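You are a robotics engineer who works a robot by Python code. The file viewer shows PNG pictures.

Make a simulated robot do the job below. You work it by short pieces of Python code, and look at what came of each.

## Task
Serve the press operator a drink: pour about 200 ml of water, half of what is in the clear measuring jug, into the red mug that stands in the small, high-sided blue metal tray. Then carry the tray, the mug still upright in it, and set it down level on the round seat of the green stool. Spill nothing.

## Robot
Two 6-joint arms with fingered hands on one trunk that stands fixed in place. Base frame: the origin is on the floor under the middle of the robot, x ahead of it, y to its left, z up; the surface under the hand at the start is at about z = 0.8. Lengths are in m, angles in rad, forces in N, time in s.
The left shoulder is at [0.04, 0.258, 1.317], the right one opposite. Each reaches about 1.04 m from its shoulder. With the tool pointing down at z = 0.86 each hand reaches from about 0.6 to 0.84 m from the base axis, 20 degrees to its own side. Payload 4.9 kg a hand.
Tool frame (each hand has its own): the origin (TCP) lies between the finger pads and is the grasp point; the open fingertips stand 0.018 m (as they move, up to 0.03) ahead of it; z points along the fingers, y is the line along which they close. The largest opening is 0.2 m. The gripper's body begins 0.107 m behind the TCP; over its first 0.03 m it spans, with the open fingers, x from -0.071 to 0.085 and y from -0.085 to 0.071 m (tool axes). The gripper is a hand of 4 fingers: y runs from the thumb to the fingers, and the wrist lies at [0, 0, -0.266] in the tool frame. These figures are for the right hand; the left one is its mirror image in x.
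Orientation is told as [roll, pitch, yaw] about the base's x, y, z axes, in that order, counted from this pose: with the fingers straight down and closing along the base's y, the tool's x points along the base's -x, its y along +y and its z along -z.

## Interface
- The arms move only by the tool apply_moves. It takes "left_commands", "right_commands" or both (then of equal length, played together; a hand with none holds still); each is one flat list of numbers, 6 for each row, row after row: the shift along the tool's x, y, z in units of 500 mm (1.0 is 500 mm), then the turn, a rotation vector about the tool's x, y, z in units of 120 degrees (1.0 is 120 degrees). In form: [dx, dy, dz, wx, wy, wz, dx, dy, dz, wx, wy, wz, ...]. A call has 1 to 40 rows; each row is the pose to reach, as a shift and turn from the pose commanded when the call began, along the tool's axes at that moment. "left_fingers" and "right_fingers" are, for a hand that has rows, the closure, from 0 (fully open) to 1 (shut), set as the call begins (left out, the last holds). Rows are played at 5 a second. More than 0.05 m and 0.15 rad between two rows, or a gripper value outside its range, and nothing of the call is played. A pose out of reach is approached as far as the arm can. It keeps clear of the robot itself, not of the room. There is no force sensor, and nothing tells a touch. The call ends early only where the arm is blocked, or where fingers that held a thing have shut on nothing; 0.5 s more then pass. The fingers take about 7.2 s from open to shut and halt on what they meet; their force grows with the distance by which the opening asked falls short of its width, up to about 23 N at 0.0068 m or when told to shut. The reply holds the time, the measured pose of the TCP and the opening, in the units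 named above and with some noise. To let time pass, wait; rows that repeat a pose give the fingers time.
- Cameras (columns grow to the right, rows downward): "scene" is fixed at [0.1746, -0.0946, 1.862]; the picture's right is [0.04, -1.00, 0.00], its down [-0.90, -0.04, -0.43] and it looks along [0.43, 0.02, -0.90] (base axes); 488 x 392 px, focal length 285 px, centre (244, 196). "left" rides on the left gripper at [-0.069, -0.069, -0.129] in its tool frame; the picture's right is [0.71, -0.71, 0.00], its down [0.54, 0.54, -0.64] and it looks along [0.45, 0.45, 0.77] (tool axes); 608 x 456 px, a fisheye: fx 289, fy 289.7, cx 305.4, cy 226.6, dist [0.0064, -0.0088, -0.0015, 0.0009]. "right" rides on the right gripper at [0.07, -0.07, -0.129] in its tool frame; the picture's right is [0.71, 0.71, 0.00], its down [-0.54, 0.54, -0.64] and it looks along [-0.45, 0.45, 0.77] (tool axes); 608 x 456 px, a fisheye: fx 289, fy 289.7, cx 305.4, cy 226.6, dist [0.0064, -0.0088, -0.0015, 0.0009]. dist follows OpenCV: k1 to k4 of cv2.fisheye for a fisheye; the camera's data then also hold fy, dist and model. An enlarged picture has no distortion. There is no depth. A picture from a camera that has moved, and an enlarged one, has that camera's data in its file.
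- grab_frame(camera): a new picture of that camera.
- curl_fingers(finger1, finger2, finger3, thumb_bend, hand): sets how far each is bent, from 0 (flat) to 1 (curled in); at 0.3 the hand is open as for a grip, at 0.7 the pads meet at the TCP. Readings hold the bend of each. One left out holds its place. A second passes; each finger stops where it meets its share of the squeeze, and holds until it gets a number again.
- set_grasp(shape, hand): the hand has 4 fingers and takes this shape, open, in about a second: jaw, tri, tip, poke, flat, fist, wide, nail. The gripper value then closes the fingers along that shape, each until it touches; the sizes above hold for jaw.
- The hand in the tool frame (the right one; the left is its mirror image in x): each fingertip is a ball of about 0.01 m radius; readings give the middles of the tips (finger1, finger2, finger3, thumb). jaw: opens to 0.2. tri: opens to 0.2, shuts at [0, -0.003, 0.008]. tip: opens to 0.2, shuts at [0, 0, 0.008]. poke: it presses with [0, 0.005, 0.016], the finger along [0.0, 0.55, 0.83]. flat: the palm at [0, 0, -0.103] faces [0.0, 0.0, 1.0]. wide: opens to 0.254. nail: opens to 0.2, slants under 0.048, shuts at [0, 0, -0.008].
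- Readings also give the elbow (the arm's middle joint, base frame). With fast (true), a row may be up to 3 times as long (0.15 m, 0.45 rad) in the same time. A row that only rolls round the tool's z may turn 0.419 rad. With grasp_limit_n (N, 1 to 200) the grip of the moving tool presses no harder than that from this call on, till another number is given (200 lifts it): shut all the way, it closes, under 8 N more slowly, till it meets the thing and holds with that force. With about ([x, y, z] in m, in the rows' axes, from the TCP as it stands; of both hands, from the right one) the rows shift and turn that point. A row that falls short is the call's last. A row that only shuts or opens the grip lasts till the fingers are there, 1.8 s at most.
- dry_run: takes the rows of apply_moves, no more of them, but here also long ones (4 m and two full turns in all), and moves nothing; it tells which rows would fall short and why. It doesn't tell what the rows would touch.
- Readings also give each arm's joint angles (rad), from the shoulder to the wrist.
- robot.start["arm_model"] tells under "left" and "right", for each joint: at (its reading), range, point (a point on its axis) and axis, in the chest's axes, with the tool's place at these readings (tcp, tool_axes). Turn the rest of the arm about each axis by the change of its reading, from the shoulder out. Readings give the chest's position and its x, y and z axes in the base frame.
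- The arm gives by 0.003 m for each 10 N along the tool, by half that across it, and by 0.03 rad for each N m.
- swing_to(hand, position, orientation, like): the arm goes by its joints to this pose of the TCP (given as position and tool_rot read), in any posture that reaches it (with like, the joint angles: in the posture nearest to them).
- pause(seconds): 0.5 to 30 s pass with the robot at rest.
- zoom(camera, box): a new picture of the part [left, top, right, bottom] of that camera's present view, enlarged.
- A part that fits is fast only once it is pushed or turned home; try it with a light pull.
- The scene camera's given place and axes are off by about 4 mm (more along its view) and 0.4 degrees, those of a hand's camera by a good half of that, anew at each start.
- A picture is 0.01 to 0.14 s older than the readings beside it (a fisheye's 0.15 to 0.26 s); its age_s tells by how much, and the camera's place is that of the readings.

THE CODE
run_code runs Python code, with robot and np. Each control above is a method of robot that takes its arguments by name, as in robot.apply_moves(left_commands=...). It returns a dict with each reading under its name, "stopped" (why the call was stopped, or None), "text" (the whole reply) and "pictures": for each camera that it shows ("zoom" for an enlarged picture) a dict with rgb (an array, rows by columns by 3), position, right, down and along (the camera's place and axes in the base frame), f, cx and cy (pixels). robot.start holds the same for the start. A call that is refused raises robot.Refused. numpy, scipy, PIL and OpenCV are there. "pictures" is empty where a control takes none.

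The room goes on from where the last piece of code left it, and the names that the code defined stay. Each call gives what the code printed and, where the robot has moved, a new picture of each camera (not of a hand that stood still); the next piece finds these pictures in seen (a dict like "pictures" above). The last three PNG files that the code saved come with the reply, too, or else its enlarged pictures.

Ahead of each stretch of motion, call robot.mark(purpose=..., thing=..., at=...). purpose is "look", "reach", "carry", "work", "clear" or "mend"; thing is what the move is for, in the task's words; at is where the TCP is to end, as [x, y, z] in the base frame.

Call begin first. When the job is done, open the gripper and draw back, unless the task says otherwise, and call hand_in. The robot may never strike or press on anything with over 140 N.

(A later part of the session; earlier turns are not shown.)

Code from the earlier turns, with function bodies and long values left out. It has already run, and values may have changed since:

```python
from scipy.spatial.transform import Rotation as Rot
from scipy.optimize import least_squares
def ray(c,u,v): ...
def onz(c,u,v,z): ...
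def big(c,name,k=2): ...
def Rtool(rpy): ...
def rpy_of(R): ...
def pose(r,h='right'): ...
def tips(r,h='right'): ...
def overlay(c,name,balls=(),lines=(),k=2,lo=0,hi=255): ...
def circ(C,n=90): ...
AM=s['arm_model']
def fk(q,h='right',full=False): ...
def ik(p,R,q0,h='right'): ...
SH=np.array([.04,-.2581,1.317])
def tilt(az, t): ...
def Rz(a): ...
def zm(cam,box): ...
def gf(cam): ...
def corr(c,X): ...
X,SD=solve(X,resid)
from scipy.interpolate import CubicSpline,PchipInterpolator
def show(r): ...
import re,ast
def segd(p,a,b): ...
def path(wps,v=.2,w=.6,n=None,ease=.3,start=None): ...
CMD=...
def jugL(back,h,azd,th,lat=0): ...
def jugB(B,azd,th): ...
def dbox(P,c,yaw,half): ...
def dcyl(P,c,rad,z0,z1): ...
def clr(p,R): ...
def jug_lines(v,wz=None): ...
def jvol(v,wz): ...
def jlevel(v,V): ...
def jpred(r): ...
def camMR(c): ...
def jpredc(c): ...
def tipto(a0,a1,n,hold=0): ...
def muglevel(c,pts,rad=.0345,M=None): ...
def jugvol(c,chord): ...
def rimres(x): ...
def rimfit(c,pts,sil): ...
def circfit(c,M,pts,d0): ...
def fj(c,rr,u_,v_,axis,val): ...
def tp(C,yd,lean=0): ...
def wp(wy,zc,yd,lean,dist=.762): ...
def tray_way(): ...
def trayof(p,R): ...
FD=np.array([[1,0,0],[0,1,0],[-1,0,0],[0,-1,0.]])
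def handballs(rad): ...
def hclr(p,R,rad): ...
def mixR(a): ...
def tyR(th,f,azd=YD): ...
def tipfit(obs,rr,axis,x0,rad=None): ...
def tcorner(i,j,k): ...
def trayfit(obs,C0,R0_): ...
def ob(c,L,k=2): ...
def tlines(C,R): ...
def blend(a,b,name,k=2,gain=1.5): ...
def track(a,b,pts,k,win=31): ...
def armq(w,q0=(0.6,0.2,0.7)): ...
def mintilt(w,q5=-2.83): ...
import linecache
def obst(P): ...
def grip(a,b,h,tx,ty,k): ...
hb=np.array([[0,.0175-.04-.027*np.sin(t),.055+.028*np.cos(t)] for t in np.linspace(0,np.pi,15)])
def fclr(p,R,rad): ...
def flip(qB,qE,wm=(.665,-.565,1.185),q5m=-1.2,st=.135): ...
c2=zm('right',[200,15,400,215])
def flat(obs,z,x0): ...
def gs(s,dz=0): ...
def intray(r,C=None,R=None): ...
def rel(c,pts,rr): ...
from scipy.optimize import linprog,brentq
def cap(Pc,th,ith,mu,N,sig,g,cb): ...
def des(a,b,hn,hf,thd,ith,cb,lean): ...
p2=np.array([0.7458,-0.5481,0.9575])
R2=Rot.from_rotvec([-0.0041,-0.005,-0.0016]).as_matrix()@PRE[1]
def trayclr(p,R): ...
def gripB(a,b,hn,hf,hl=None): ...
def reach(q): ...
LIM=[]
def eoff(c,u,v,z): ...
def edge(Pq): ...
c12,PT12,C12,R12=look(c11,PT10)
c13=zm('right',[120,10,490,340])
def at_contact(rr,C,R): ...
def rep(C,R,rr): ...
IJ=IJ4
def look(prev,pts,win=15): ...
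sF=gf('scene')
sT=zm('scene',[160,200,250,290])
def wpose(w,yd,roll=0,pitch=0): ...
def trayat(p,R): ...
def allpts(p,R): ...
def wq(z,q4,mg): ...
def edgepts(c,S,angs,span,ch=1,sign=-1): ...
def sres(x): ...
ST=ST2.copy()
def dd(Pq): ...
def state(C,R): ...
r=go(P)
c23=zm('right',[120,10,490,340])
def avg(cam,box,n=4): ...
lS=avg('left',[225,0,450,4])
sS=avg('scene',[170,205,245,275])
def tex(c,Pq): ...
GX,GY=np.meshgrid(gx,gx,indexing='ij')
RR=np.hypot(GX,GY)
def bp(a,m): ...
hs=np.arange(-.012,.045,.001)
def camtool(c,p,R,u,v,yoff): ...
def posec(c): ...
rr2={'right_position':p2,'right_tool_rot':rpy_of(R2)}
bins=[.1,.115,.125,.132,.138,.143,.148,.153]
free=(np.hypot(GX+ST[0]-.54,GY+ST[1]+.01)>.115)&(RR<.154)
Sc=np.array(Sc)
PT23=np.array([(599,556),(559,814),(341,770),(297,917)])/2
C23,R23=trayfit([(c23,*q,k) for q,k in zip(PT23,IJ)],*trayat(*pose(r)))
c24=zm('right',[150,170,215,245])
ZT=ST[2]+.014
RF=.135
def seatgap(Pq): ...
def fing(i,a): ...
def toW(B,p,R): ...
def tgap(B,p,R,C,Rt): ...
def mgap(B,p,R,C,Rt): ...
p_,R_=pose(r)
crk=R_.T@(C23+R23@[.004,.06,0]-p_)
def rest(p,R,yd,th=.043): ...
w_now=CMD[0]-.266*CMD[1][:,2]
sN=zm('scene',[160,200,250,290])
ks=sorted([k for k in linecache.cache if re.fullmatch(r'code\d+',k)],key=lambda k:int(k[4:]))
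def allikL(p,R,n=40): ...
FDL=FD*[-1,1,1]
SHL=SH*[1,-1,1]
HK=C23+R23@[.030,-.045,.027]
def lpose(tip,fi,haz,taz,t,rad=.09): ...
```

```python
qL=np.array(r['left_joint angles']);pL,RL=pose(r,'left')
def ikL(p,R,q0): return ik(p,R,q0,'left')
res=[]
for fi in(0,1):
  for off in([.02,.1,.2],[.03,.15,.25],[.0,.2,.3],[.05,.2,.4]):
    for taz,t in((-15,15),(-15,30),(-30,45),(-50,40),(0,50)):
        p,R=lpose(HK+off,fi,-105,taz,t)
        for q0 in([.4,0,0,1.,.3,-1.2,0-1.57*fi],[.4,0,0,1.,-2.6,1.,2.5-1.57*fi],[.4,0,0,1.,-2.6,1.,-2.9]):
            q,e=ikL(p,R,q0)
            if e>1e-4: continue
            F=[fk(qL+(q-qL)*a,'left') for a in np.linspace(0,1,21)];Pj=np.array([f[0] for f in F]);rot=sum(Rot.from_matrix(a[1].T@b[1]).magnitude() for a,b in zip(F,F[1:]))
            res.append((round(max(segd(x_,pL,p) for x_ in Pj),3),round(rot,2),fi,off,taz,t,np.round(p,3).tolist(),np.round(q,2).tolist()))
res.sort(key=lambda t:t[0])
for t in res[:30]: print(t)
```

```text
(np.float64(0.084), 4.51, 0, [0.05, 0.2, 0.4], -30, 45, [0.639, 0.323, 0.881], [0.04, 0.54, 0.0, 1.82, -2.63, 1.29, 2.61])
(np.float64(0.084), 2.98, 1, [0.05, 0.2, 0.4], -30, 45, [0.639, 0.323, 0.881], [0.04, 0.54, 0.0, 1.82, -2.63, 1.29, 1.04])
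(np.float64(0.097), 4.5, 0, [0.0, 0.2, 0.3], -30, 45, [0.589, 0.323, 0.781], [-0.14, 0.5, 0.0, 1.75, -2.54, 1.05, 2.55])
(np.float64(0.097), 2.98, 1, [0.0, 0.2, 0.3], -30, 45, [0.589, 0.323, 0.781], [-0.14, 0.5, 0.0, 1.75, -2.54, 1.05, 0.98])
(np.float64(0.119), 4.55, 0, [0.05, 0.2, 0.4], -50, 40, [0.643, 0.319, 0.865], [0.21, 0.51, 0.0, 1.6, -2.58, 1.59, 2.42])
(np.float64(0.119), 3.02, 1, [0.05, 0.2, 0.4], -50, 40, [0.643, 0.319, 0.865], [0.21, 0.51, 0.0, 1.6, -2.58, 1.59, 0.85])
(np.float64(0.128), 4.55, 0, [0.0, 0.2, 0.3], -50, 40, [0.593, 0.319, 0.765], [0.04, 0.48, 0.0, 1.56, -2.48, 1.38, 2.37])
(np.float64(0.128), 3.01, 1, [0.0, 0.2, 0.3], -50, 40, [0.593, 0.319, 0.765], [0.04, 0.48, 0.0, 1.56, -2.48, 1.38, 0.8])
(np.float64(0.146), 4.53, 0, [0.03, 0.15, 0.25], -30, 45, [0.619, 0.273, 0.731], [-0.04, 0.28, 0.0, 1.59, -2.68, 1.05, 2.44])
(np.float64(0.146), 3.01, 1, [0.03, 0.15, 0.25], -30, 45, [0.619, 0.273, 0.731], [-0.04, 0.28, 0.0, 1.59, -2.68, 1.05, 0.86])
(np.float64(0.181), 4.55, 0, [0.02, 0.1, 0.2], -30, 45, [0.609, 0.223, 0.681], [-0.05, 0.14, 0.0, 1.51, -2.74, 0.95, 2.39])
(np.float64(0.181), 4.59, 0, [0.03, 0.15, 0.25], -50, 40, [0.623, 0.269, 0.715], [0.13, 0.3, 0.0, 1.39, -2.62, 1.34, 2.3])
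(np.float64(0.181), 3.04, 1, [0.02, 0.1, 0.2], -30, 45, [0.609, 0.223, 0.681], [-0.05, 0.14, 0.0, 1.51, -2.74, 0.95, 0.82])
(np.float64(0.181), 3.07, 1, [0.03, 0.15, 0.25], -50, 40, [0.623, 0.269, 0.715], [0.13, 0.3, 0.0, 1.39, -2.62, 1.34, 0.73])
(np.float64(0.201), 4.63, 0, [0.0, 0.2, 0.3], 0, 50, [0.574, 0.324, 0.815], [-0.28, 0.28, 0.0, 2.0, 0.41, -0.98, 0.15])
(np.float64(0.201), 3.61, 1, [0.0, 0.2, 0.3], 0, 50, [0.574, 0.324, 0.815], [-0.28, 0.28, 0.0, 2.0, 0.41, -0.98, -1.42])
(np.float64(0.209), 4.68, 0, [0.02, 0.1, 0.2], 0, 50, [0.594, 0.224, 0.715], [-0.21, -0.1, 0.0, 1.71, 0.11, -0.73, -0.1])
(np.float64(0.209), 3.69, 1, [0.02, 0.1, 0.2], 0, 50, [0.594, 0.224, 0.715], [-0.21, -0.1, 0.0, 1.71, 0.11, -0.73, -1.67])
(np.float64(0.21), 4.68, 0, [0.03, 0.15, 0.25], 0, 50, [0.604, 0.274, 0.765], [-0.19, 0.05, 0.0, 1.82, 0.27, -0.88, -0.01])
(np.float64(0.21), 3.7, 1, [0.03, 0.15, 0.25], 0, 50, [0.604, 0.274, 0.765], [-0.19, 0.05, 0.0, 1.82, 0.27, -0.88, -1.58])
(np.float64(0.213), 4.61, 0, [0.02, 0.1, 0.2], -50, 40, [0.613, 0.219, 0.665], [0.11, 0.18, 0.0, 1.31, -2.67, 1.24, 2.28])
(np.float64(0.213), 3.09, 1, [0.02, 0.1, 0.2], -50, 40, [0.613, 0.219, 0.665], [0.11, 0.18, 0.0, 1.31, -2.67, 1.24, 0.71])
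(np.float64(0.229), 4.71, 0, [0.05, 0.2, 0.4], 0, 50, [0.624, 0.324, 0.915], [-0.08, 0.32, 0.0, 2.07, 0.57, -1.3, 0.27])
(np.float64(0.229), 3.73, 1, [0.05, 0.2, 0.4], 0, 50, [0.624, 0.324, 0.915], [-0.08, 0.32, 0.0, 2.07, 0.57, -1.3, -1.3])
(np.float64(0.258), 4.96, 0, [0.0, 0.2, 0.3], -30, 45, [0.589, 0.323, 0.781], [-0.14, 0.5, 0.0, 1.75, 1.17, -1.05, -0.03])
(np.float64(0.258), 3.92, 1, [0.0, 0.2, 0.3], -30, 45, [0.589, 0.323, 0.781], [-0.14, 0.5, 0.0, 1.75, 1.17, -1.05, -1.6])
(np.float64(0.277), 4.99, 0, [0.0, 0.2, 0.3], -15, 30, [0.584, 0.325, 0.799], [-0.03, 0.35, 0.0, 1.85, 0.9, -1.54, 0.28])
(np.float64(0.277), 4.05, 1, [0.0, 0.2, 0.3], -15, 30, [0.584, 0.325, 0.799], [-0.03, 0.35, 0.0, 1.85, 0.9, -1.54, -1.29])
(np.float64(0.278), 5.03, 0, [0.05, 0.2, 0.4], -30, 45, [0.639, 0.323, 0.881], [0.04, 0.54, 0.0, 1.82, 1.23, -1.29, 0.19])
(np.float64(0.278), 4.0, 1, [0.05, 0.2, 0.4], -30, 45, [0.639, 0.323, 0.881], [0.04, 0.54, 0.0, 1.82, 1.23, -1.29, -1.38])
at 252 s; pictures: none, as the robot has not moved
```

```python
def armqL(w): return armq(np.array(w)*[1,-1,1])[0]
HOV=lpose(HK+[.012,.04,.075],1,-105,-15,11);qH,e=ikL(*HOV,[.4,-.1,0,.8,.2,-1.2,-1.4]);print(qH,e,np.interp(qH[0],*np.array(LIM).T))
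res=[]
for w in[(x_,y_,z_) for x_ in(.46,.52) for y_ in(.26,.32,.38) for z_ in(.82,.88,.95)]:
  a=armqL(w)
  for q5,q6,q7 in((-1.2,.3,-1.0),(-1.0,.3,-1.4),(-1.6,.4,-.6)):
    q=np.array([a[0],a[1],0,a[2],q5,q6,q7]);p,R=fk(q,'left');F=[fk(qL+(q-qL)*t,'left') for t in np.linspace(0,1,21)]
    rv=Rot.from_matrix(R@RL.T).as_rotvec();od=max(min(Rot.from_matrix(f[1]@(Rot.from_rotvec(rv*t).as_matrix()@RL).T).magnitude() for t in np.linspace(0,1,11)) for f in F)
    res.append((round(max(segd(f[0],pL,p) for f in F),3),round(od,2),w,np.round(p,2).tolist(),np.round(R[:,2],2).tolist(),np.round(q,2).tolist()))
res.sort(key=lambda t:t[0])
for t in res[:36]: print(t)
print([onz(corr(sF,X),352/2,160/2,z).round(2) for z in(.75,.85,.95)],onz(corr(sF,X),392/2,335/2,0))
```

```text
[ 0.2869 -0.1328  0.      1.0142  0.2775 -1.3176 -1.4048] 4.430695133112705e-12 -0.15332811725940498
(np.float64(0.046), 0.44, (0.46, 0.26, 0.95), [0.71, 0.21, 1.02], [0.95, -0.21, 0.25], [-0.03, 0.01, 0.0, 1.7, -1.0, 0.3, -1.4])
(np.float64(0.049), 0.4, (0.46, 0.26, 0.95), [0.71, 0.2, 1.0], [0.95, -0.23, 0.21], [-0.03, 0.01, 0.0, 1.7, -1.2, 0.3, -1.0])
(np.float64(0.051), 0.37, (0.46, 0.32, 0.95), [0.71, 0.25, 0.99], [0.95, -0.27, 0.15], [-0.03, 0.17, 0.0, 1.69, -1.2, 0.3, -1.0])
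(np.float64(0.052), 0.4, (0.46, 0.32, 0.95), [0.71, 0.25, 1.0], [0.95, -0.25, 0.2], [-0.03, 0.17, 0.0, 1.69, -1.0, 0.3, -1.4])
(np.float64(0.062), 0.34, (0.46, 0.38, 0.95), [0.71, 0.31, 0.97], [0.96, -0.28, 0.07], [-0.03, 0.33, 0.0, 1.65, -1.2, 0.3, -1.0])
(np.float64(0.063), 0.32, (0.46, 0.32, 0.95), [0.71, 0.23, 0.96], [0.93, -0.36, 0.04], [-0.03, 0.17, 0.0, 1.69, -1.6, 0.4, -0.6])
(np.float64(0.064), 0.38, (0.46, 0.38, 0.95), [0.71, 0.31, 0.98], [0.96, -0.27, 0.12], [-0.03, 0.33, 0.0, 1.65, -1.0, 0.3, -1.4])
(np.float64(0.067), 0.36, (0.46, 0.26, 0.95), [0.71, 0.17, 0.98], [0.93, -0.34, 0.12], [-0.03, 0.01, 0.0, 1.7, -1.6, 0.4, -0.6])
(np.float64(0.068), 0.3, (0.46, 0.38, 0.95), [0.71, 0.29, 0.94], [0.93, -0.35, -0.05], [-0.03, 0.33, 0.0, 1.65, -1.6, 0.4, -0.6])
(np.float64(0.091), 0.46, (0.52, 0.26, 0.95), [0.77, 0.21, 1.01], [0.95, -0.21, 0.23], [0.13, 0.0, 0.0, 1.52, -1.0, 0.3, -1.4])
(np.float64(0.093), 0.43, (0.52, 0.32, 0.95), [0.77, 0.26, 1.0], [0.96, -0.22, 0.19], [0.13, 0.14, 0.0, 1.51, -1.0, 0.3, -1.4])
(np.float64(0.095), 0.45, (0.52, 0.26, 0.95), [0.77, 0.2, 1.0], [0.95, -0.23, 0.19], [0.13, 0.0, 0.0, 1.52, -1.2, 0.3, -1.0])
(np.float64(0.095), 0.42, (0.52, 0.32, 0.95), [0.78, 0.26, 0.99], [0.96, -0.24, 0.14], [0.13, 0.14, 0.0, 1.51, -1.2, 0.3, -1.0])
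(np.float64(0.099), 0.48, (0.46, 0.26, 0.88), [0.72, 0.21, 0.9], [0.98, -0.21, 0.08], [-0.02, 0.0, 0.0, 1.51, -1.0, 0.3, -1.4])
(np.float64(0.102), 0.45, (0.46, 0.32, 0.88), [0.72, 0.26, 0.89], [0.98, -0.21, 0.04], [-0.02, 0.14, 0.0, 1.5, -1.0, 0.3, -1.4])
(np.float64(0.102), 0.4, (0.52, 0.38, 0.95), [0.78, 0.32, 0.98], [0.97, -0.21, 0.13], [0.14, 0.28, 0.0, 1.47, -1.0, 0.3, -1.4])
(np.float64(0.103), 0.45, (0.46, 0.26, 0.88), [0.72, 0.2, 0.89], [0.97, -0.23, 0.04], [-0.02, 0.0, 0.0, 1.51, -1.2, 0.3, -1.0])
(np.float64(0.103), 0.39, (0.52, 0.38, 0.95), [0.78, 0.32, 0.97], [0.97, -0.23, 0.08], [0.14, 0.28, 0.0, 1.47, -1.2, 0.3, -1.0])
(np.float64(0.105), 0.42, (0.46, 0.32, 0.88), [0.72, 0.26, 0.88], [0.97, -0.24, -0.01], [-0.02, 0.14, 0.0, 1.5, -1.2, 0.3, -1.0])
(np.float64(0.108), 0.4, (0.52, 0.32, 0.95), [0.77, 0.23, 0.96], [0.94, -0.33, 0.04], [0.13, 0.14, 0.0, 1.51, -1.6, 0.4, -0.6])
(np.float64(0.111), 0.43, (0.52, 0.26, 0.95), [0.77, 0.17, 0.98], [0.94, -0.34, 0.1], [0.13, 0.0, 0.0, 1.52, -1.6, 0.4, -0.6])
(np.float64(0.112), 0.42, (0.46, 0.38, 0.88), [0.72, 0.32, 0.87], [0.98, -0.21, -0.02], [-0.01, 0.27, 0.0, 1.46, -1.0, 0.3, -1.4])
(np.float64(0.112), 0.38, (0.52, 0.38, 0.95), [0.77, 0.3, 0.94], [0.95, -0.31, -0.03], [0.14, 0.28, 0.0, 1.47, -1.6, 0.4, -0.6])
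(np.float64(0.113), 0.4, (0.46, 0.38, 0.88), [0.72, 0.32, 0.86], [0.97, -0.22, -0.07], [-0.01, 0.27, 0.0, 1.46, -1.2, 0.3, -1.0])
(np.float64(0.116), 0.38, (0.46, 0.32, 0.88), [0.71, 0.23, 0.85], [0.94, -0.33, -0.11], [-0.02, 0.14, 0.0, 1.5, -1.6, 0.4, -0.6])
(np.float64(0.118), 0.41, (0.46, 0.26, 0.88), [0.71, 0.17, 0.87], [0.94, -0.34, -0.05], [-0.02, 0.0, 0.0, 1.51, -1.6, 0.4, -0.6])
(np.float64(0.121), 0.37, (0.46, 0.38, 0.88), [0.71, 0.3, 0.83], [0.94, -0.3, -0.18], [-0.01, 0.27, 0.0, 1.46, -1.6, 0.4, -0.6])
(np.float64(0.149), 0.52, (0.52, 0.26, 0.88), [0.78, 0.21, 0.89], [0.98, -0.2, 0.06], [0.15, 0.0, 0.0, 1.32, -1.0, 0.3, -1.4])
(np.float64(0.15), 0.49, (0.52, 0.32, 0.88), [0.78, 0.27, 0.89], [0.98, -0.19, 0.02], [0.15, 0.12, 0.0, 1.31, -1.0, 0.3, -1.4])
(np.float64(0.154), 0.5, (0.52, 0.26, 0.88), [0.78, 0.2, 0.88], [0.97, -0.23, 0.01], [0.15, 0.0, 0.0, 1.32, -1.2, 0.3, -1.0])
(np.float64(0.154), 0.47, (0.52, 0.32, 0.88), [0.78, 0.26, 0.87], [0.98, -0.21, -0.02], [0.15, 0.12, 0.0, 1.31, -1.2, 0.3, -1.0])
(np.float64(0.155), 0.52, (0.46, 0.26, 0.82), [0.72, 0.21, 0.8], [0.98, -0.2, -0.08], [0.02, 0.0, 0.0, 1.31, -1.0, 0.3, -1.4])
(np.float64(0.156), 0.5, (0.46, 0.32, 0.82), [0.72, 0.27, 0.79], [0.98, -0.19, -0.11], [0.03, 0.12, 0.0, 1.3, -1.0, 0.3, -1.4])
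(np.float64(0.159), 0.47, (0.52, 0.38, 0.88), [0.78, 0.34, 0.87], [0.99, -0.17, -0.03], [0.16, 0.24, 0.0, 1.27, -1.0, 0.3, -1.4])
(np.float64(0.16), 0.51, (0.46, 0.26, 0.82), [0.72, 0.2, 0.79], [0.97, -0.23, -0.12], [0.02, 0.0, 0.0, 1.31, -1.2, 0.3, -1.0])
(np.float64(0.161), 0.48, (0.46, 0.32, 0.82), [0.72, 0.26, 0.78], [0.97, -0.21, -0.15], [0.03, 0.12, 0.0, 1.3, -1.2, 0.3, -1.0])
[array([1.36, 0.32, 0.75]), array([1.26, 0.28, 0.85]), array([1.15, 0.24, 0.95])] [1.2747 0.3177 0.    ]
at 252 s; pictures: none, as the robot has not moved
```

```python
CML=[np.array(robot.start['left_position']),Rtool([0,0,0])]
def rowsL(poses):
    p0,Rc=CML;out=[]
    for p,R in poses: out+=list(Rc.T@(p-p0)/.5)+list(Rot.from_matrix(Rc.T@R).as_rotvec()/np.radians(120))
    return [float(v) for v in out]
def dryL(poses): return robot.dry_run(left_commands=rowsL(poses))['text'].split('\nleft fingertips')[0]
for tip,t in((HK+[.012,.04,.075],11),(HK+[0,0,.04],10),(HK,10),(HK+[.035,.115,0],15)):
    print(dryL([lpose(tip,1,-105,-15,t)]))
a=armqL((.46,.32,.88));qS=np.array([a[0],a[1],0,a[2],-1.2,.3,-1.0]);SW=fk(qS,'left');print(SW[0],np.round(allikL(*SW),2))
```

```text
left hand would fall short: row 1 (row 1: joint 2 at its end (1 is at the shoulder); short by 0.536 m and 2.251 rad; another posture of the arm reaches the last pose)
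left hand would fall short: row 1 (row 1: joint 2 at its end (1 is at the shoulder); short by 0.594 m and 2.356 rad; no clear posture reaches the last pose from here; it does with the tool turned by [-0.227, -0.14, -0.035] rad about the base axes)
left hand would fall short: row 1 (row 1: joint 2 at its end (1 is at the shoulder); short by 0.621 m and 2.339 rad; another posture of the arm reaches the last pose)
left hand would fall short: row 1 (row 1: joint 2 at its end (1 is at the shoulder); short by 0.513 m and 2.007 rad; another posture of the arm reaches the last pose)
[0.7182 0.2576 0.8778] [[-0.02  0.14  0.    1.5   2.09 -0.3   2.29]
 [-0.02  0.14  0.    1.5  -1.2   0.3  -1.  ]]
at 255 s; pictures: scene
```

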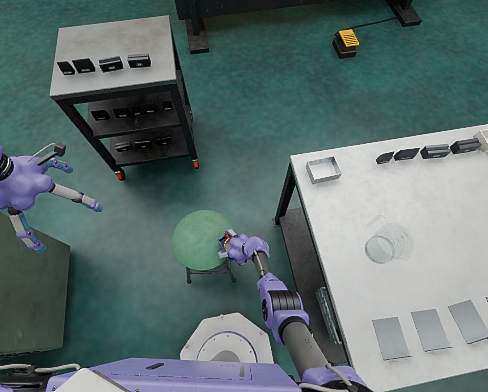

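```python
def lp(tip,dist=.764,haz=-103,rad=.095):
    f=lambda t:np.linalg.norm((lambda a:a[0]-.266*a[1][:,2])(lpose(tip,1,haz,-10,t,rad))-SHL)-dist
    t=0 if f(0)<0 else brentq(f,0,30);return lpose(tip,1,haz,-10,t,rad)
for off in([.012,.04,.085],[.004,.012,.06],[0,0,.04],[0,0,.02],[0,0,0],[.015,.05,0],[.035,.115,0]):
    po=lp(HK+off);q,e=ikL(*po,qH);print(off,round(np.degrees(np.arccos(min(1,-po[1][2,2]))),1),np.round(q,2),round(q[1]-np.interp(q[0],*np.array(LIM).T),3),dryL([po])[-62:])
def showL(r):
    p,R=pose(r,'left');print('t',r['t'],'stopped',r['stopped'],'L',p,'err',(p-CML[0])*1000,'roterr',Rot.from_matrix(R@CML[1].T).as_rotvec(),'\n q',r['left_joint angles'],'bend',r['left_bend'],'tips',r['left_fingertips'])
robot.mark(purpose='reach',thing='far corner of the blue metal tray, with the left hand',at=[float(a) for a in lp(HK)[0]])
try:
    r=robot.swing_to(hand='left',position=SW[0].tolist(),orientation=rpy_of(SW[1]).tolist(),like=qS.tolist());CML=[SW[0].copy(),SW[1].copy()];showL(r);show(r)
except robot.Refused as e: print(e)
```

```text
[0.012, 0.04, 0.085] 0.0 [ 0.45 -0.13  0.    0.82  0.32 -1.52 -1.26] 0.061 d 2.478 rad; another posture of the arm reaches the last pose)
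[0.004, 0.012, 0.06] 0.0 [ 0.48 -0.17  0.    0.7   0.24 -1.4  -1.26] 0.038 d 2.478 rad; another posture of the arm reaches the last pose)
[0, 0, 0.04] 0.0 [ 0.53 -0.18  0.    0.55  0.19 -1.29 -1.27] 0.046 d 2.496 rad; another posture of the arm reaches the last pose)
[0, 0, 0.02] 2.6 [ 0.54 -0.17  0.    0.48  0.14 -1.16 -1.3 ] 0.054 d 2.478 rad; another posture of the arm reaches the last pose)
[0, 0, 0] 7.1 [ 0.5  -0.17  0.    0.48  0.1  -1.02 -1.35] 0.045 d 2.409 rad; another posture of the arm reaches the last pose)
[0.015, 0.05, 0] 8.4 [ 0.51 -0.1   0.    0.48  0.18 -0.99 -1.44] 0.118 d 2.286 rad; another posture of the arm reaches the last pose)
[0.035, 0.115, 0] 12.3 [ 0.51 -0.    0.    0.48  0.29 -0.91 -1.59] 0.21 d 2.042 rad; another posture of the arm reaches the last pose)
t 265.0 stopped None L [0.719  0.2566 0.8775] err [ 0.7867 -1.0156 -0.3395] roterr [ 0.004   0.0016 -0.0039] 
 q [-0.016, 0.145, 0.0, 1.499, -1.216, 0.302, -0.986] bend [0.3, 0.3, 0.3, 0.3] tips [[-0.1107, 0.0, 0.0078], [0.0003, 0.1094, 0.008], [0.1094, -0.0002, 0.0082], [-0.0005, -0.1098, 0.0083]]
t 265.0 stopped None p [ 0.5384 -0.0099  0.4673] err [-1.0889  0.7863  0.4065] roterr [0.0057 0.007  0.0043] 
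 q [0.459, -0.169, 0.0, 0.311, 0.735, -0.684, -2.278] w 0.0952 bend [0.62, 0.55, 0.45, 0.51] 
 tips [[0.0335, -0.0028, 0.003], [-0.0012, 0.0492, 0.0055], [-0.0717, -0.0024, 0.009], [-0.0002, -0.053, 0.004]]
at 265 s; pictures: scene, left
```

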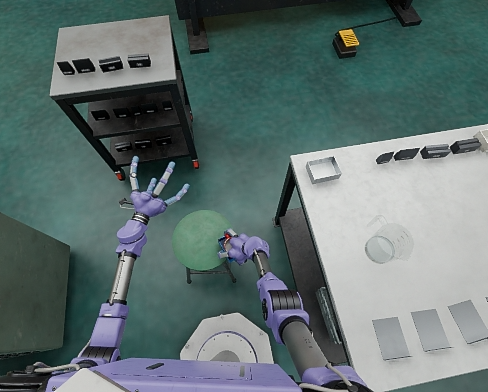

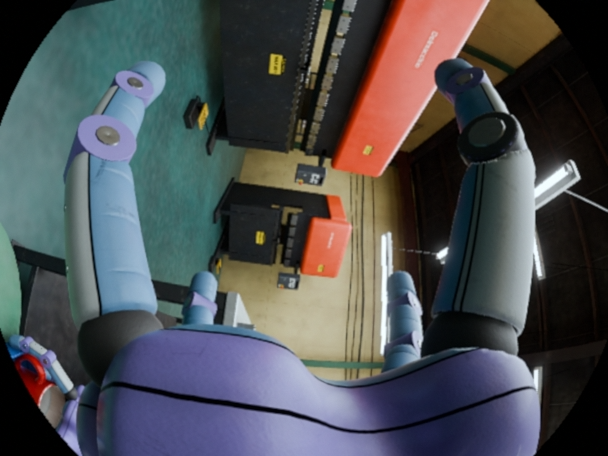

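```python
def goL(poses,**kw):
    global CML
    r=robot.apply_moves(left_commands=rowsL(poses),**kw);CML=[poses[-1][0].copy(),poses[-1][1].copy()];showL(r)
    if r['stopped'] or 'short' in r['text']: print(r['text'])
    return r
HOV=lp(HK+[.010,.035,.075]);qH,e=ikL(*HOV,qH)
s=np.linspace(0,1,1201);f=qS[5]/(qS[5]-qH[5]);Q=qS+np.outer(s,qH-qS);Q[:,4]=PchipInterpolator([0,f+.05,1],[qS[4],qS[4],qH[4]])(s)
F=[fk(q,'left') for q in Q];Rs=Rot.from_matrix(np.array([a[1] for a in F]));Ps=np.array([a[0] for a in F])
d=np.r_[0,np.cumsum(np.maximum((Rs[:-1].inv()*Rs[1:]).magnitude(),np.linalg.norm(np.diff(Ps,axis=0),axis=1)*3))]
n=int(np.ceil(d[-1]/.135))+3;w=np.r_[.3,.7,np.ones(n-6),.8,.6,.35,.15];tt=np.cumsum(w)/w.sum()*d[-1]
PF=[fk(q,'left') for q in np.array([np.interp(tt,d,Q[:,j]) for j in range(7)]).T]
RB_=allpts(*pose(r));HBL=handballs([.11]*4)*[-1,1,1,1]
cl=[(np.linalg.norm(toW(HBL,p,R)[:,None]-RB_[None,:,:3],axis=2)-HBL[:,3:]-RB_[:,3]).min() for p,R in PF];t_=dryL(PF+[lp(HK+[0,0,.04]),lp(HK),lp(HK+[.035,.115,0]),lpose(HK+[.04,.13,0],1,-105,-15,15)])
print(len(PF),t_,'clear of right hand',round(min(cl),3),'lowest',min(toW(HBL,*a)[:,2].min() for a in PF))
if 'every row' in t_ and min(cl)>.03:
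    r=goL(PF)
    lF=gf('left');big(lF,'a.png',2);s22=zm('scene',[165,195,265,280]);big(s22,'b.png',2)
```

```text
19 every row is in reach clear of right hand 0.042 lowest 0.5482771995625695
t 271.4 stopped None L [0.5971 0.1629 0.5757] err [ 0.2145 -1.2656  0.438 ] roterr [ 0.0019 -0.0004  0.0013] 
 q [0.459, -0.14, 0.0, 0.777, 0.291, -1.473, -1.267] bend [0.3, 0.3, 0.3, 0.3] tips [[-0.1107, 0.0, 0.0078], [0.0003, 0.1094, 0.008], [0.1094, -0.0002, 0.0082], [-0.0005, -0.1098, 0.0083]]
at 272 s; pictures: scene, left, a.png, b.png
```

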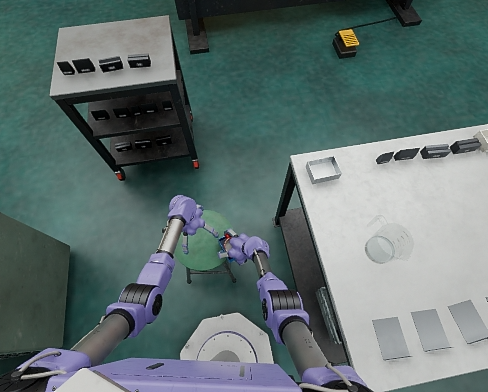

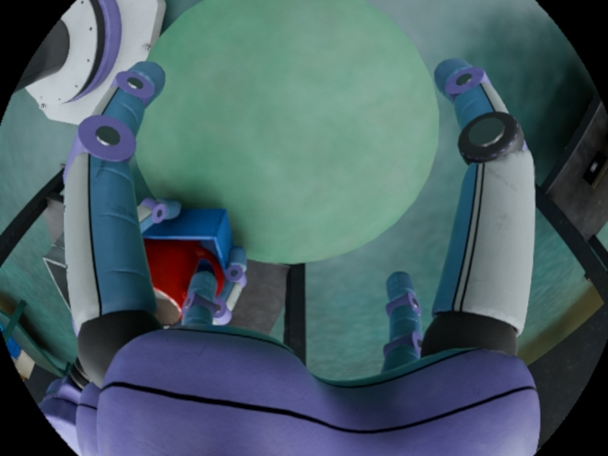

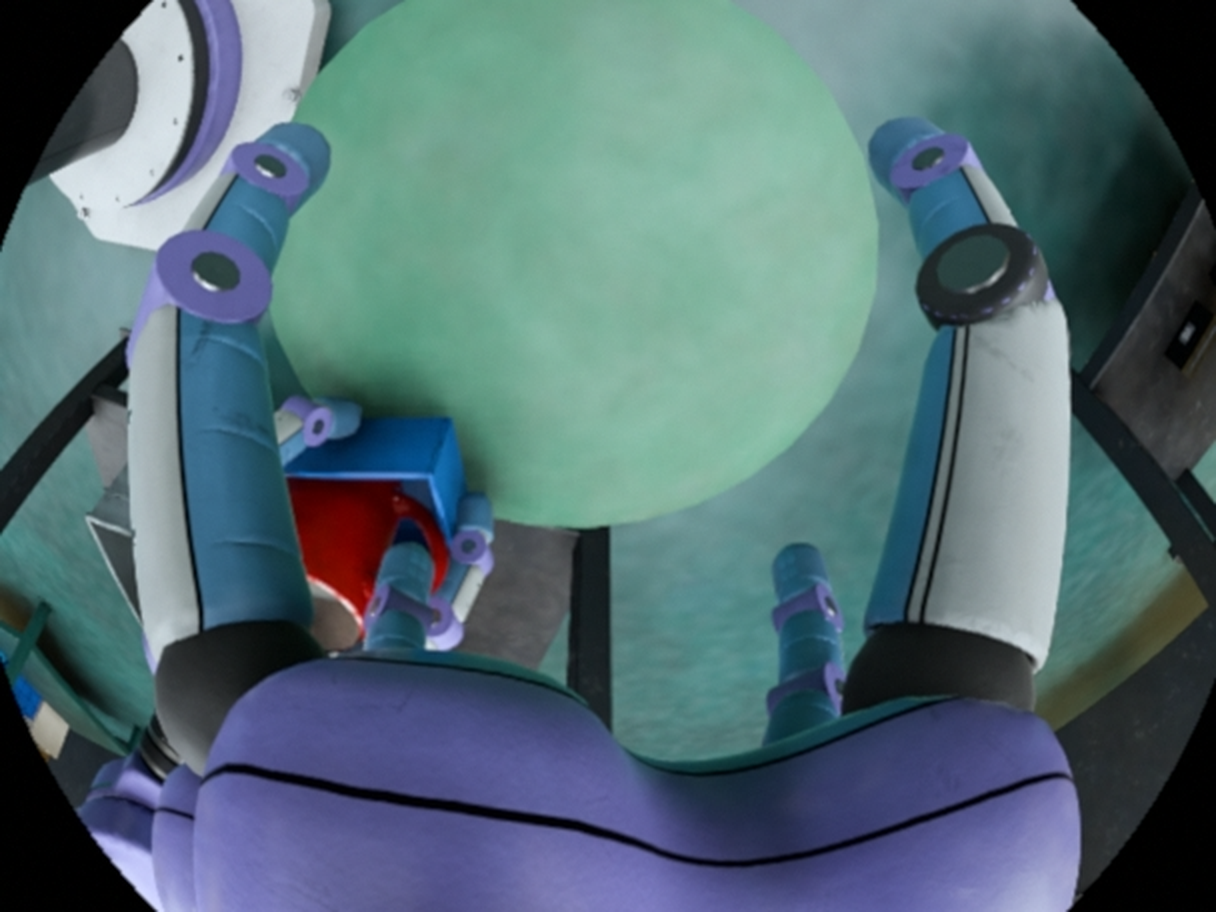

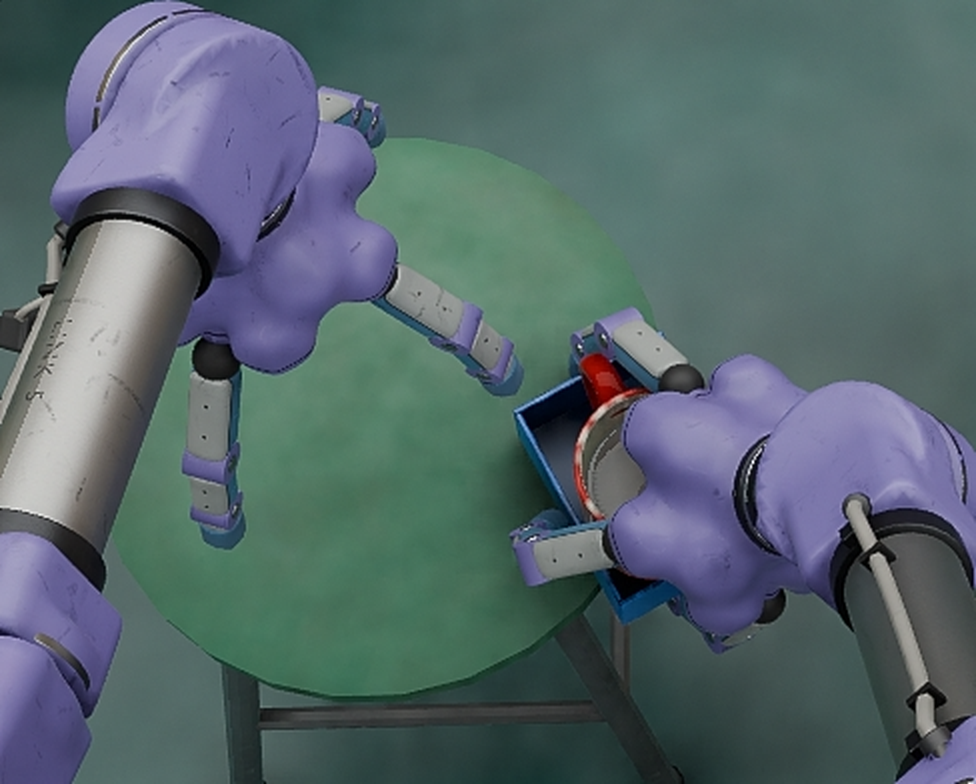

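```python
l3=zm('left',[135,185,275,315]);overlay(corr(l3,X),'a.png',lines=tlines(C23,R23)+[circ(ST)],k=2,hi=220)
lS=avg('left',[135,0,440,265],3)
pl=edgepts(lS,ST,np.radians(np.arange(-50,140,12)),7);print('left rim',[round(float(np.linalg.norm(onz(corr(lS,X),*q,ST[2])[:2]-ST[:2])-ST[3])*1000,1) for q in pl])
bins=[0,.03,.06,.09,.11,.12,.127,.133,.138,.143,.148,.153];Sc=[]
for h in hs:
    Pq=np.dstack([GX+ST[0],GY+ST[1],np.full_like(GX,ST[2]+h)]);a,ma=tex(lS,Pq);b,mb=tex(sS,Pq);m=ma&mb&free;a=bp(a,m);b=bp(b,m)
    Sc.append([np.corrcoef(a[k],b[k])[0,1] for k in[m&(RR>=r0)&(RR<r1) for r0,r1 in zip(bins,bins[1:])]])
Sc=np.array(Sc);print([(bins[j],round(hs[Sc[:,j].argmax()]*1000),round(float(Sc[:,j].max()),2)) for j in range(len(bins)-1)])
```

```text
left rim [-0.0, -0.7, -0.6, -0.6, -0.4, -0.2, -0.3, -0.5, -0.7, 2.6, -0.7, -0.5, -0.4, -0.2, 0.1, 0.3]
[(0, 19, 0.8), (0.03, 17, 0.77), (0.06, 17, 0.78), (0.09, 16, 0.84), (0.11, 15, 0.72), (0.12, 14, 0.51), (0.127, 10, 0.27), (0.133, -7, 0.24), (0.138, -8, 0.22), (0.143, -10, 0.24), (0.148, -12, 0.13)]
at 275 s; pictures: a.png
```

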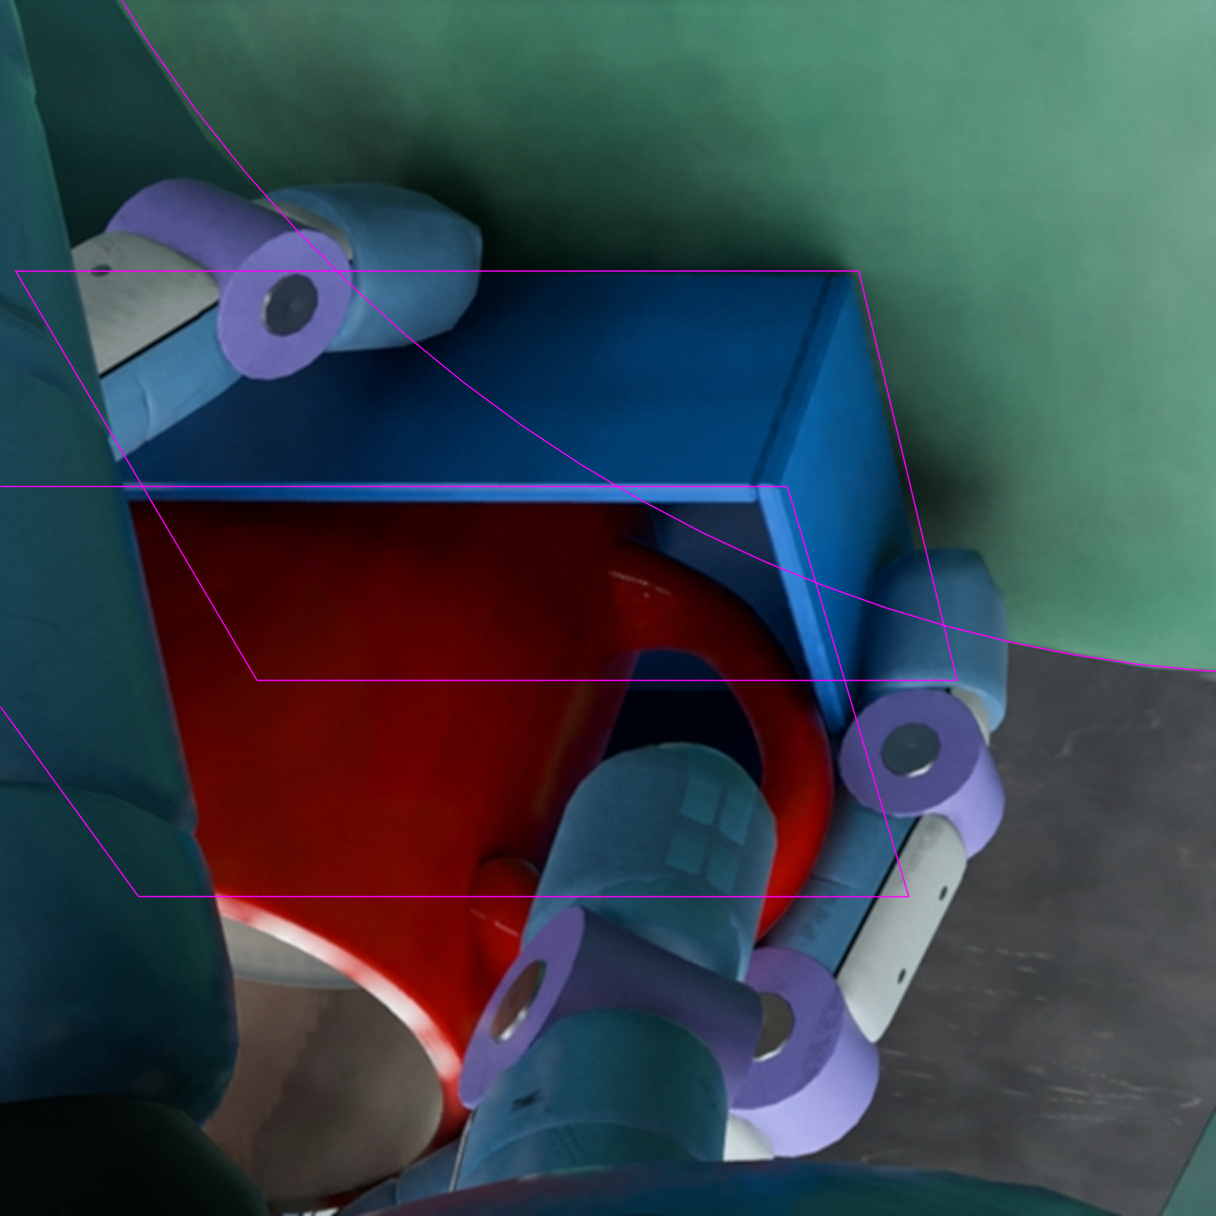

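```python
o3=ob(l3,[(856,272,(1,-1,0)),(776,484,(1,-1,1))])
C25,R25=trayfit([(c23,*q,k) for q,k in zip(PT23,IJ)]+o3+ob(s22,[(513,411,(1,-1,1))]),C23,R23)
HK=C25+R25@[.0245,-.037,.026];print(HK)
r=robot.curl_fingers(hand='left',finger1=1.0,finger2=.36,finger3=1.0,thumb_bend=1.0);showL(r)
P=path([lp(HK+[.002,.006,.055]),lp(HK+[0,0,.036])],v=.05,ease=.4,start=CML);t_=dryL(P);print(len(P),t_)
if 'every row' in t_: r=goL(P)
def inL(rr,C,R): return np.round((tips(rr,'left')-C)@R,4)
print(inL(r,C25,R25)[1])
s23=zm('scene',[198,220,243,256]);overlay(corr(s23,X),'b.png',[(tips(r,'left')[1],.01),(HK,.01)],lines=tlines(C25,R25),k=2,hi=220)
l4=zm('left',[135,170,300,335]);overlay(corr(l4,X),'a.png',[(tips(r,'left')[1],.01)],lines=tlines(C25,R25),k=2,hi=220)
```

```text
tray [ 0.5424 -0.0124  0.4628] roll,pitch,yaw [ -0.3318  -2.1405 122.2705] res 0.6
[0.561  0.0272 0.4899]
t 278.2 stopped None L [0.5974 0.1631 0.5757] err [ 0.5145 -1.0656  0.438 ] roterr [ 0.0019 -0.0004  0.0013] 
 q [0.459, -0.14, 0.0, 0.775, 0.291, -1.473, -1.267] bend [0.45, 0.35, 0.45, 0.6] tips [[-0.0694, 0.0005, 0.0153], [-0.0001, 0.0976, 0.008], [0.0691, -0.0002, 0.0151], [-0.0003, -0.0346, 0.008]]
11 every row is in reach
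t 281.0 stopped None L [0.5824 0.1189 0.5353] err [ 0.0182 -0.8232  0.3787] roterr [ 0.0039 -0.0009  0.0013] 
 q [0.536, -0.192, 0.0, 0.525, 0.161, -1.264, -1.257] bend [0.75, 0.36, 0.75, 1.0] tips [[-0.0067, 0.0006, -0.0079], [-0.0002, 0.0949, 0.0082], [0.0075, 0.0009, -0.0082], [0.0, 0.0341, -0.0482]]
[ 0.0253 -0.0368  0.0628]
at 282 s; pictures: scene, left, b.png, a.png
```

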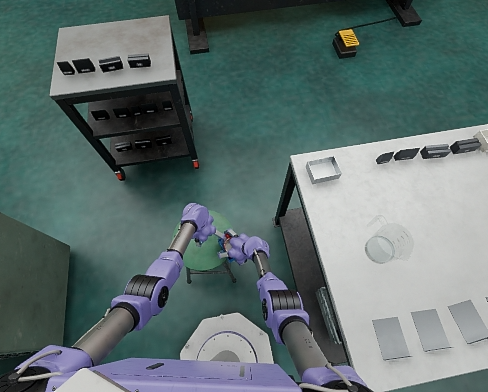

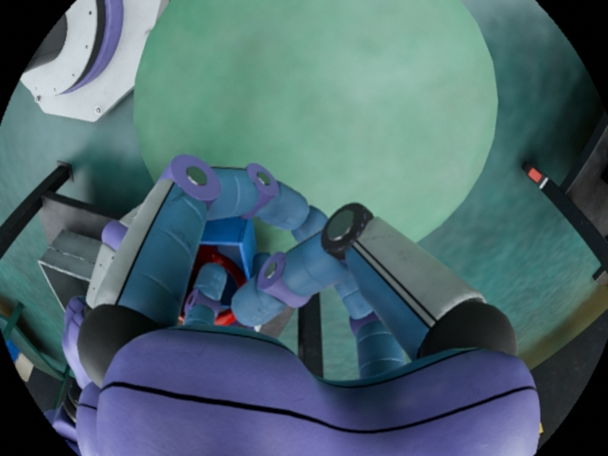

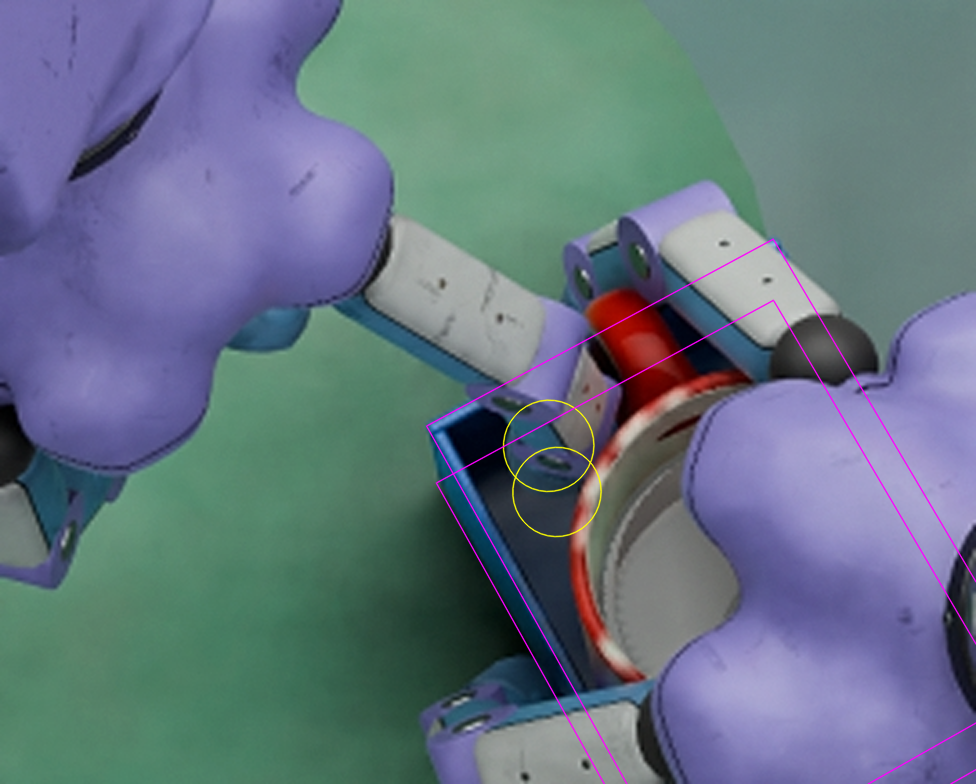

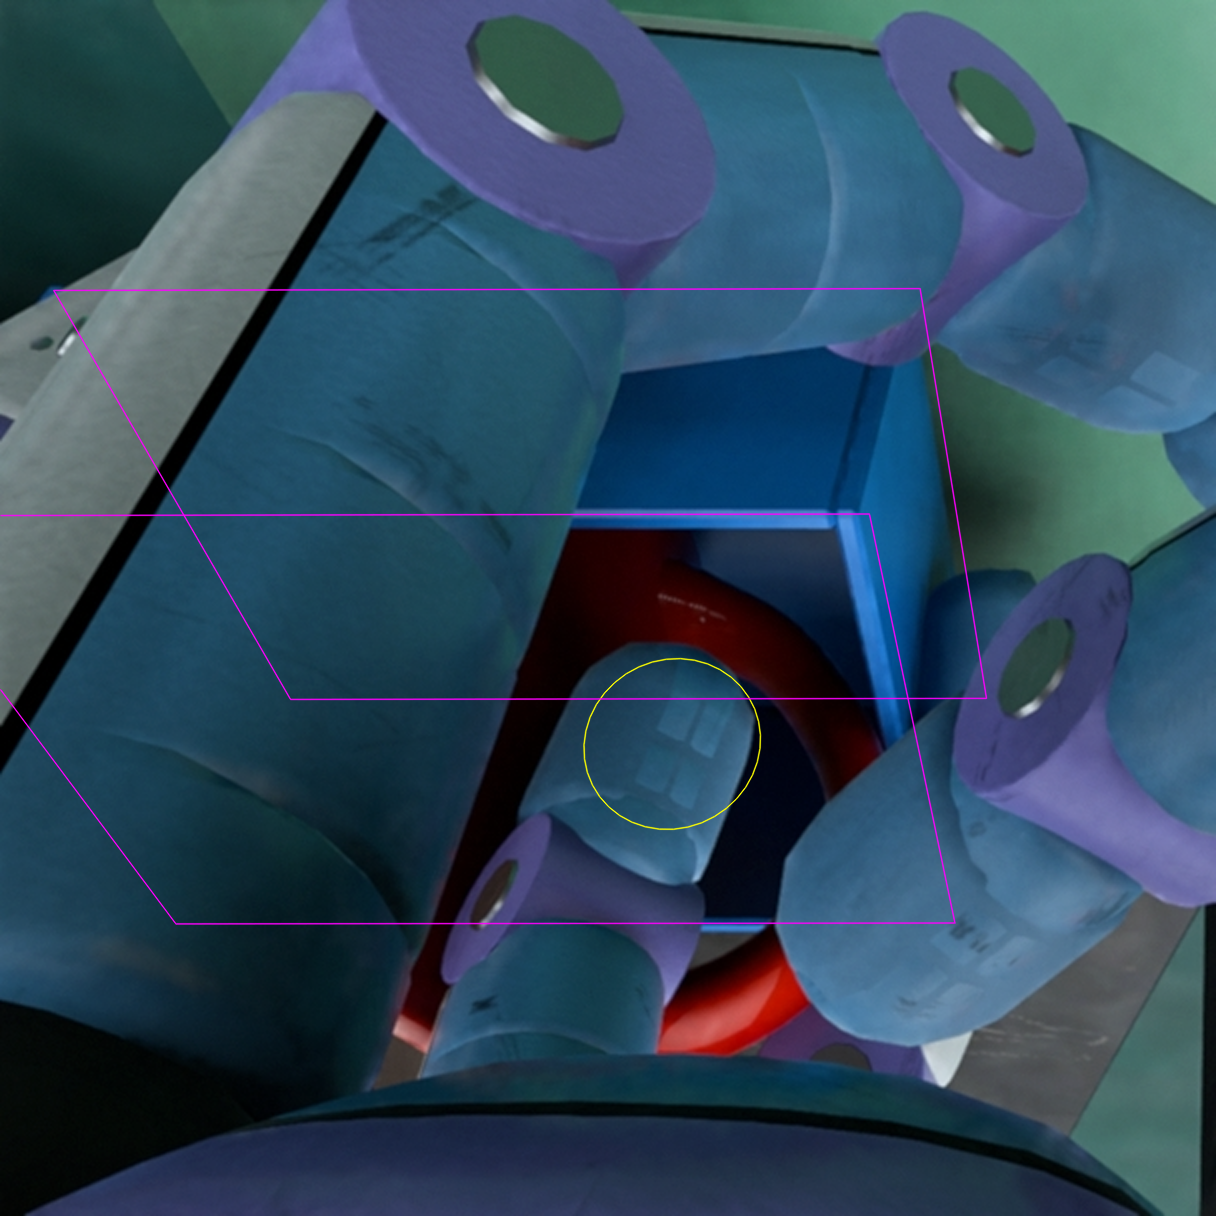

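```python
HK=C25+R25@[.0265,-.0402,.026]
P=path([lp(HK+[0,0,.018],.767),lp(HK,.767)],v=.035,ease=.4,start=CML);t_=dryL(P);print(len(P),t_)
if 'every row' in t_: r=goL(P)
print(inL(r,C25,R25)[1]);show(r)
s24=zm('scene',[198,220,243,256]);overlay(corr(s24,X),'b.png',k=2,hi=220)
l5=zm('left',[135,170,300,335]);overlay(corr(l5,X),'a.png',[(tips(r,'left')[1],.01)],k=2,hi=220)
c26=zm('right',[120,10,490,340]);overlay(corr(c26,X),'c.png',lines=tlines(C25,R25),k=2,hi=150)
```

```text
9 every row is in reach
t 285.9 stopped None L [0.5836 0.1231 0.5003] err [ 0.5437 -0.1911  0.8103] roterr [ 0.0027  0.0053 -0.0003] 
 q [0.522, -0.176, 0.0, 0.436, 0.084, -1.018, -1.33] bend [0.75, 0.36, 0.75, 1.0] tips [[-0.0067, 0.0006, -0.0079], [-0.0002, 0.0949, 0.0082], [0.0075, 0.0009, -0.0082], [0.0, 0.0341, -0.0482]]
[ 0.0264 -0.0404  0.0274]
t 285.9 stopped None p [ 0.5385 -0.0099  0.4673] err [-0.9889  0.7863  0.4065] roterr [ 0.0053  0.0056 -0.0001] 
 q [0.457, -0.169, 0.0, 0.312, 0.735, -0.684, -2.278] w 0.0952 bend [0.62, 0.55, 0.45, 0.51] 
 tips [[0.0335, -0.0028, 0.003], [-0.0012, 0.0492, 0.0055], [-0.0717, -0.0024, 0.009], [-0.0002, -0.053, 0.004]]
at 287 s; pictures: scene, left, b.png, a.png, c.png
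```

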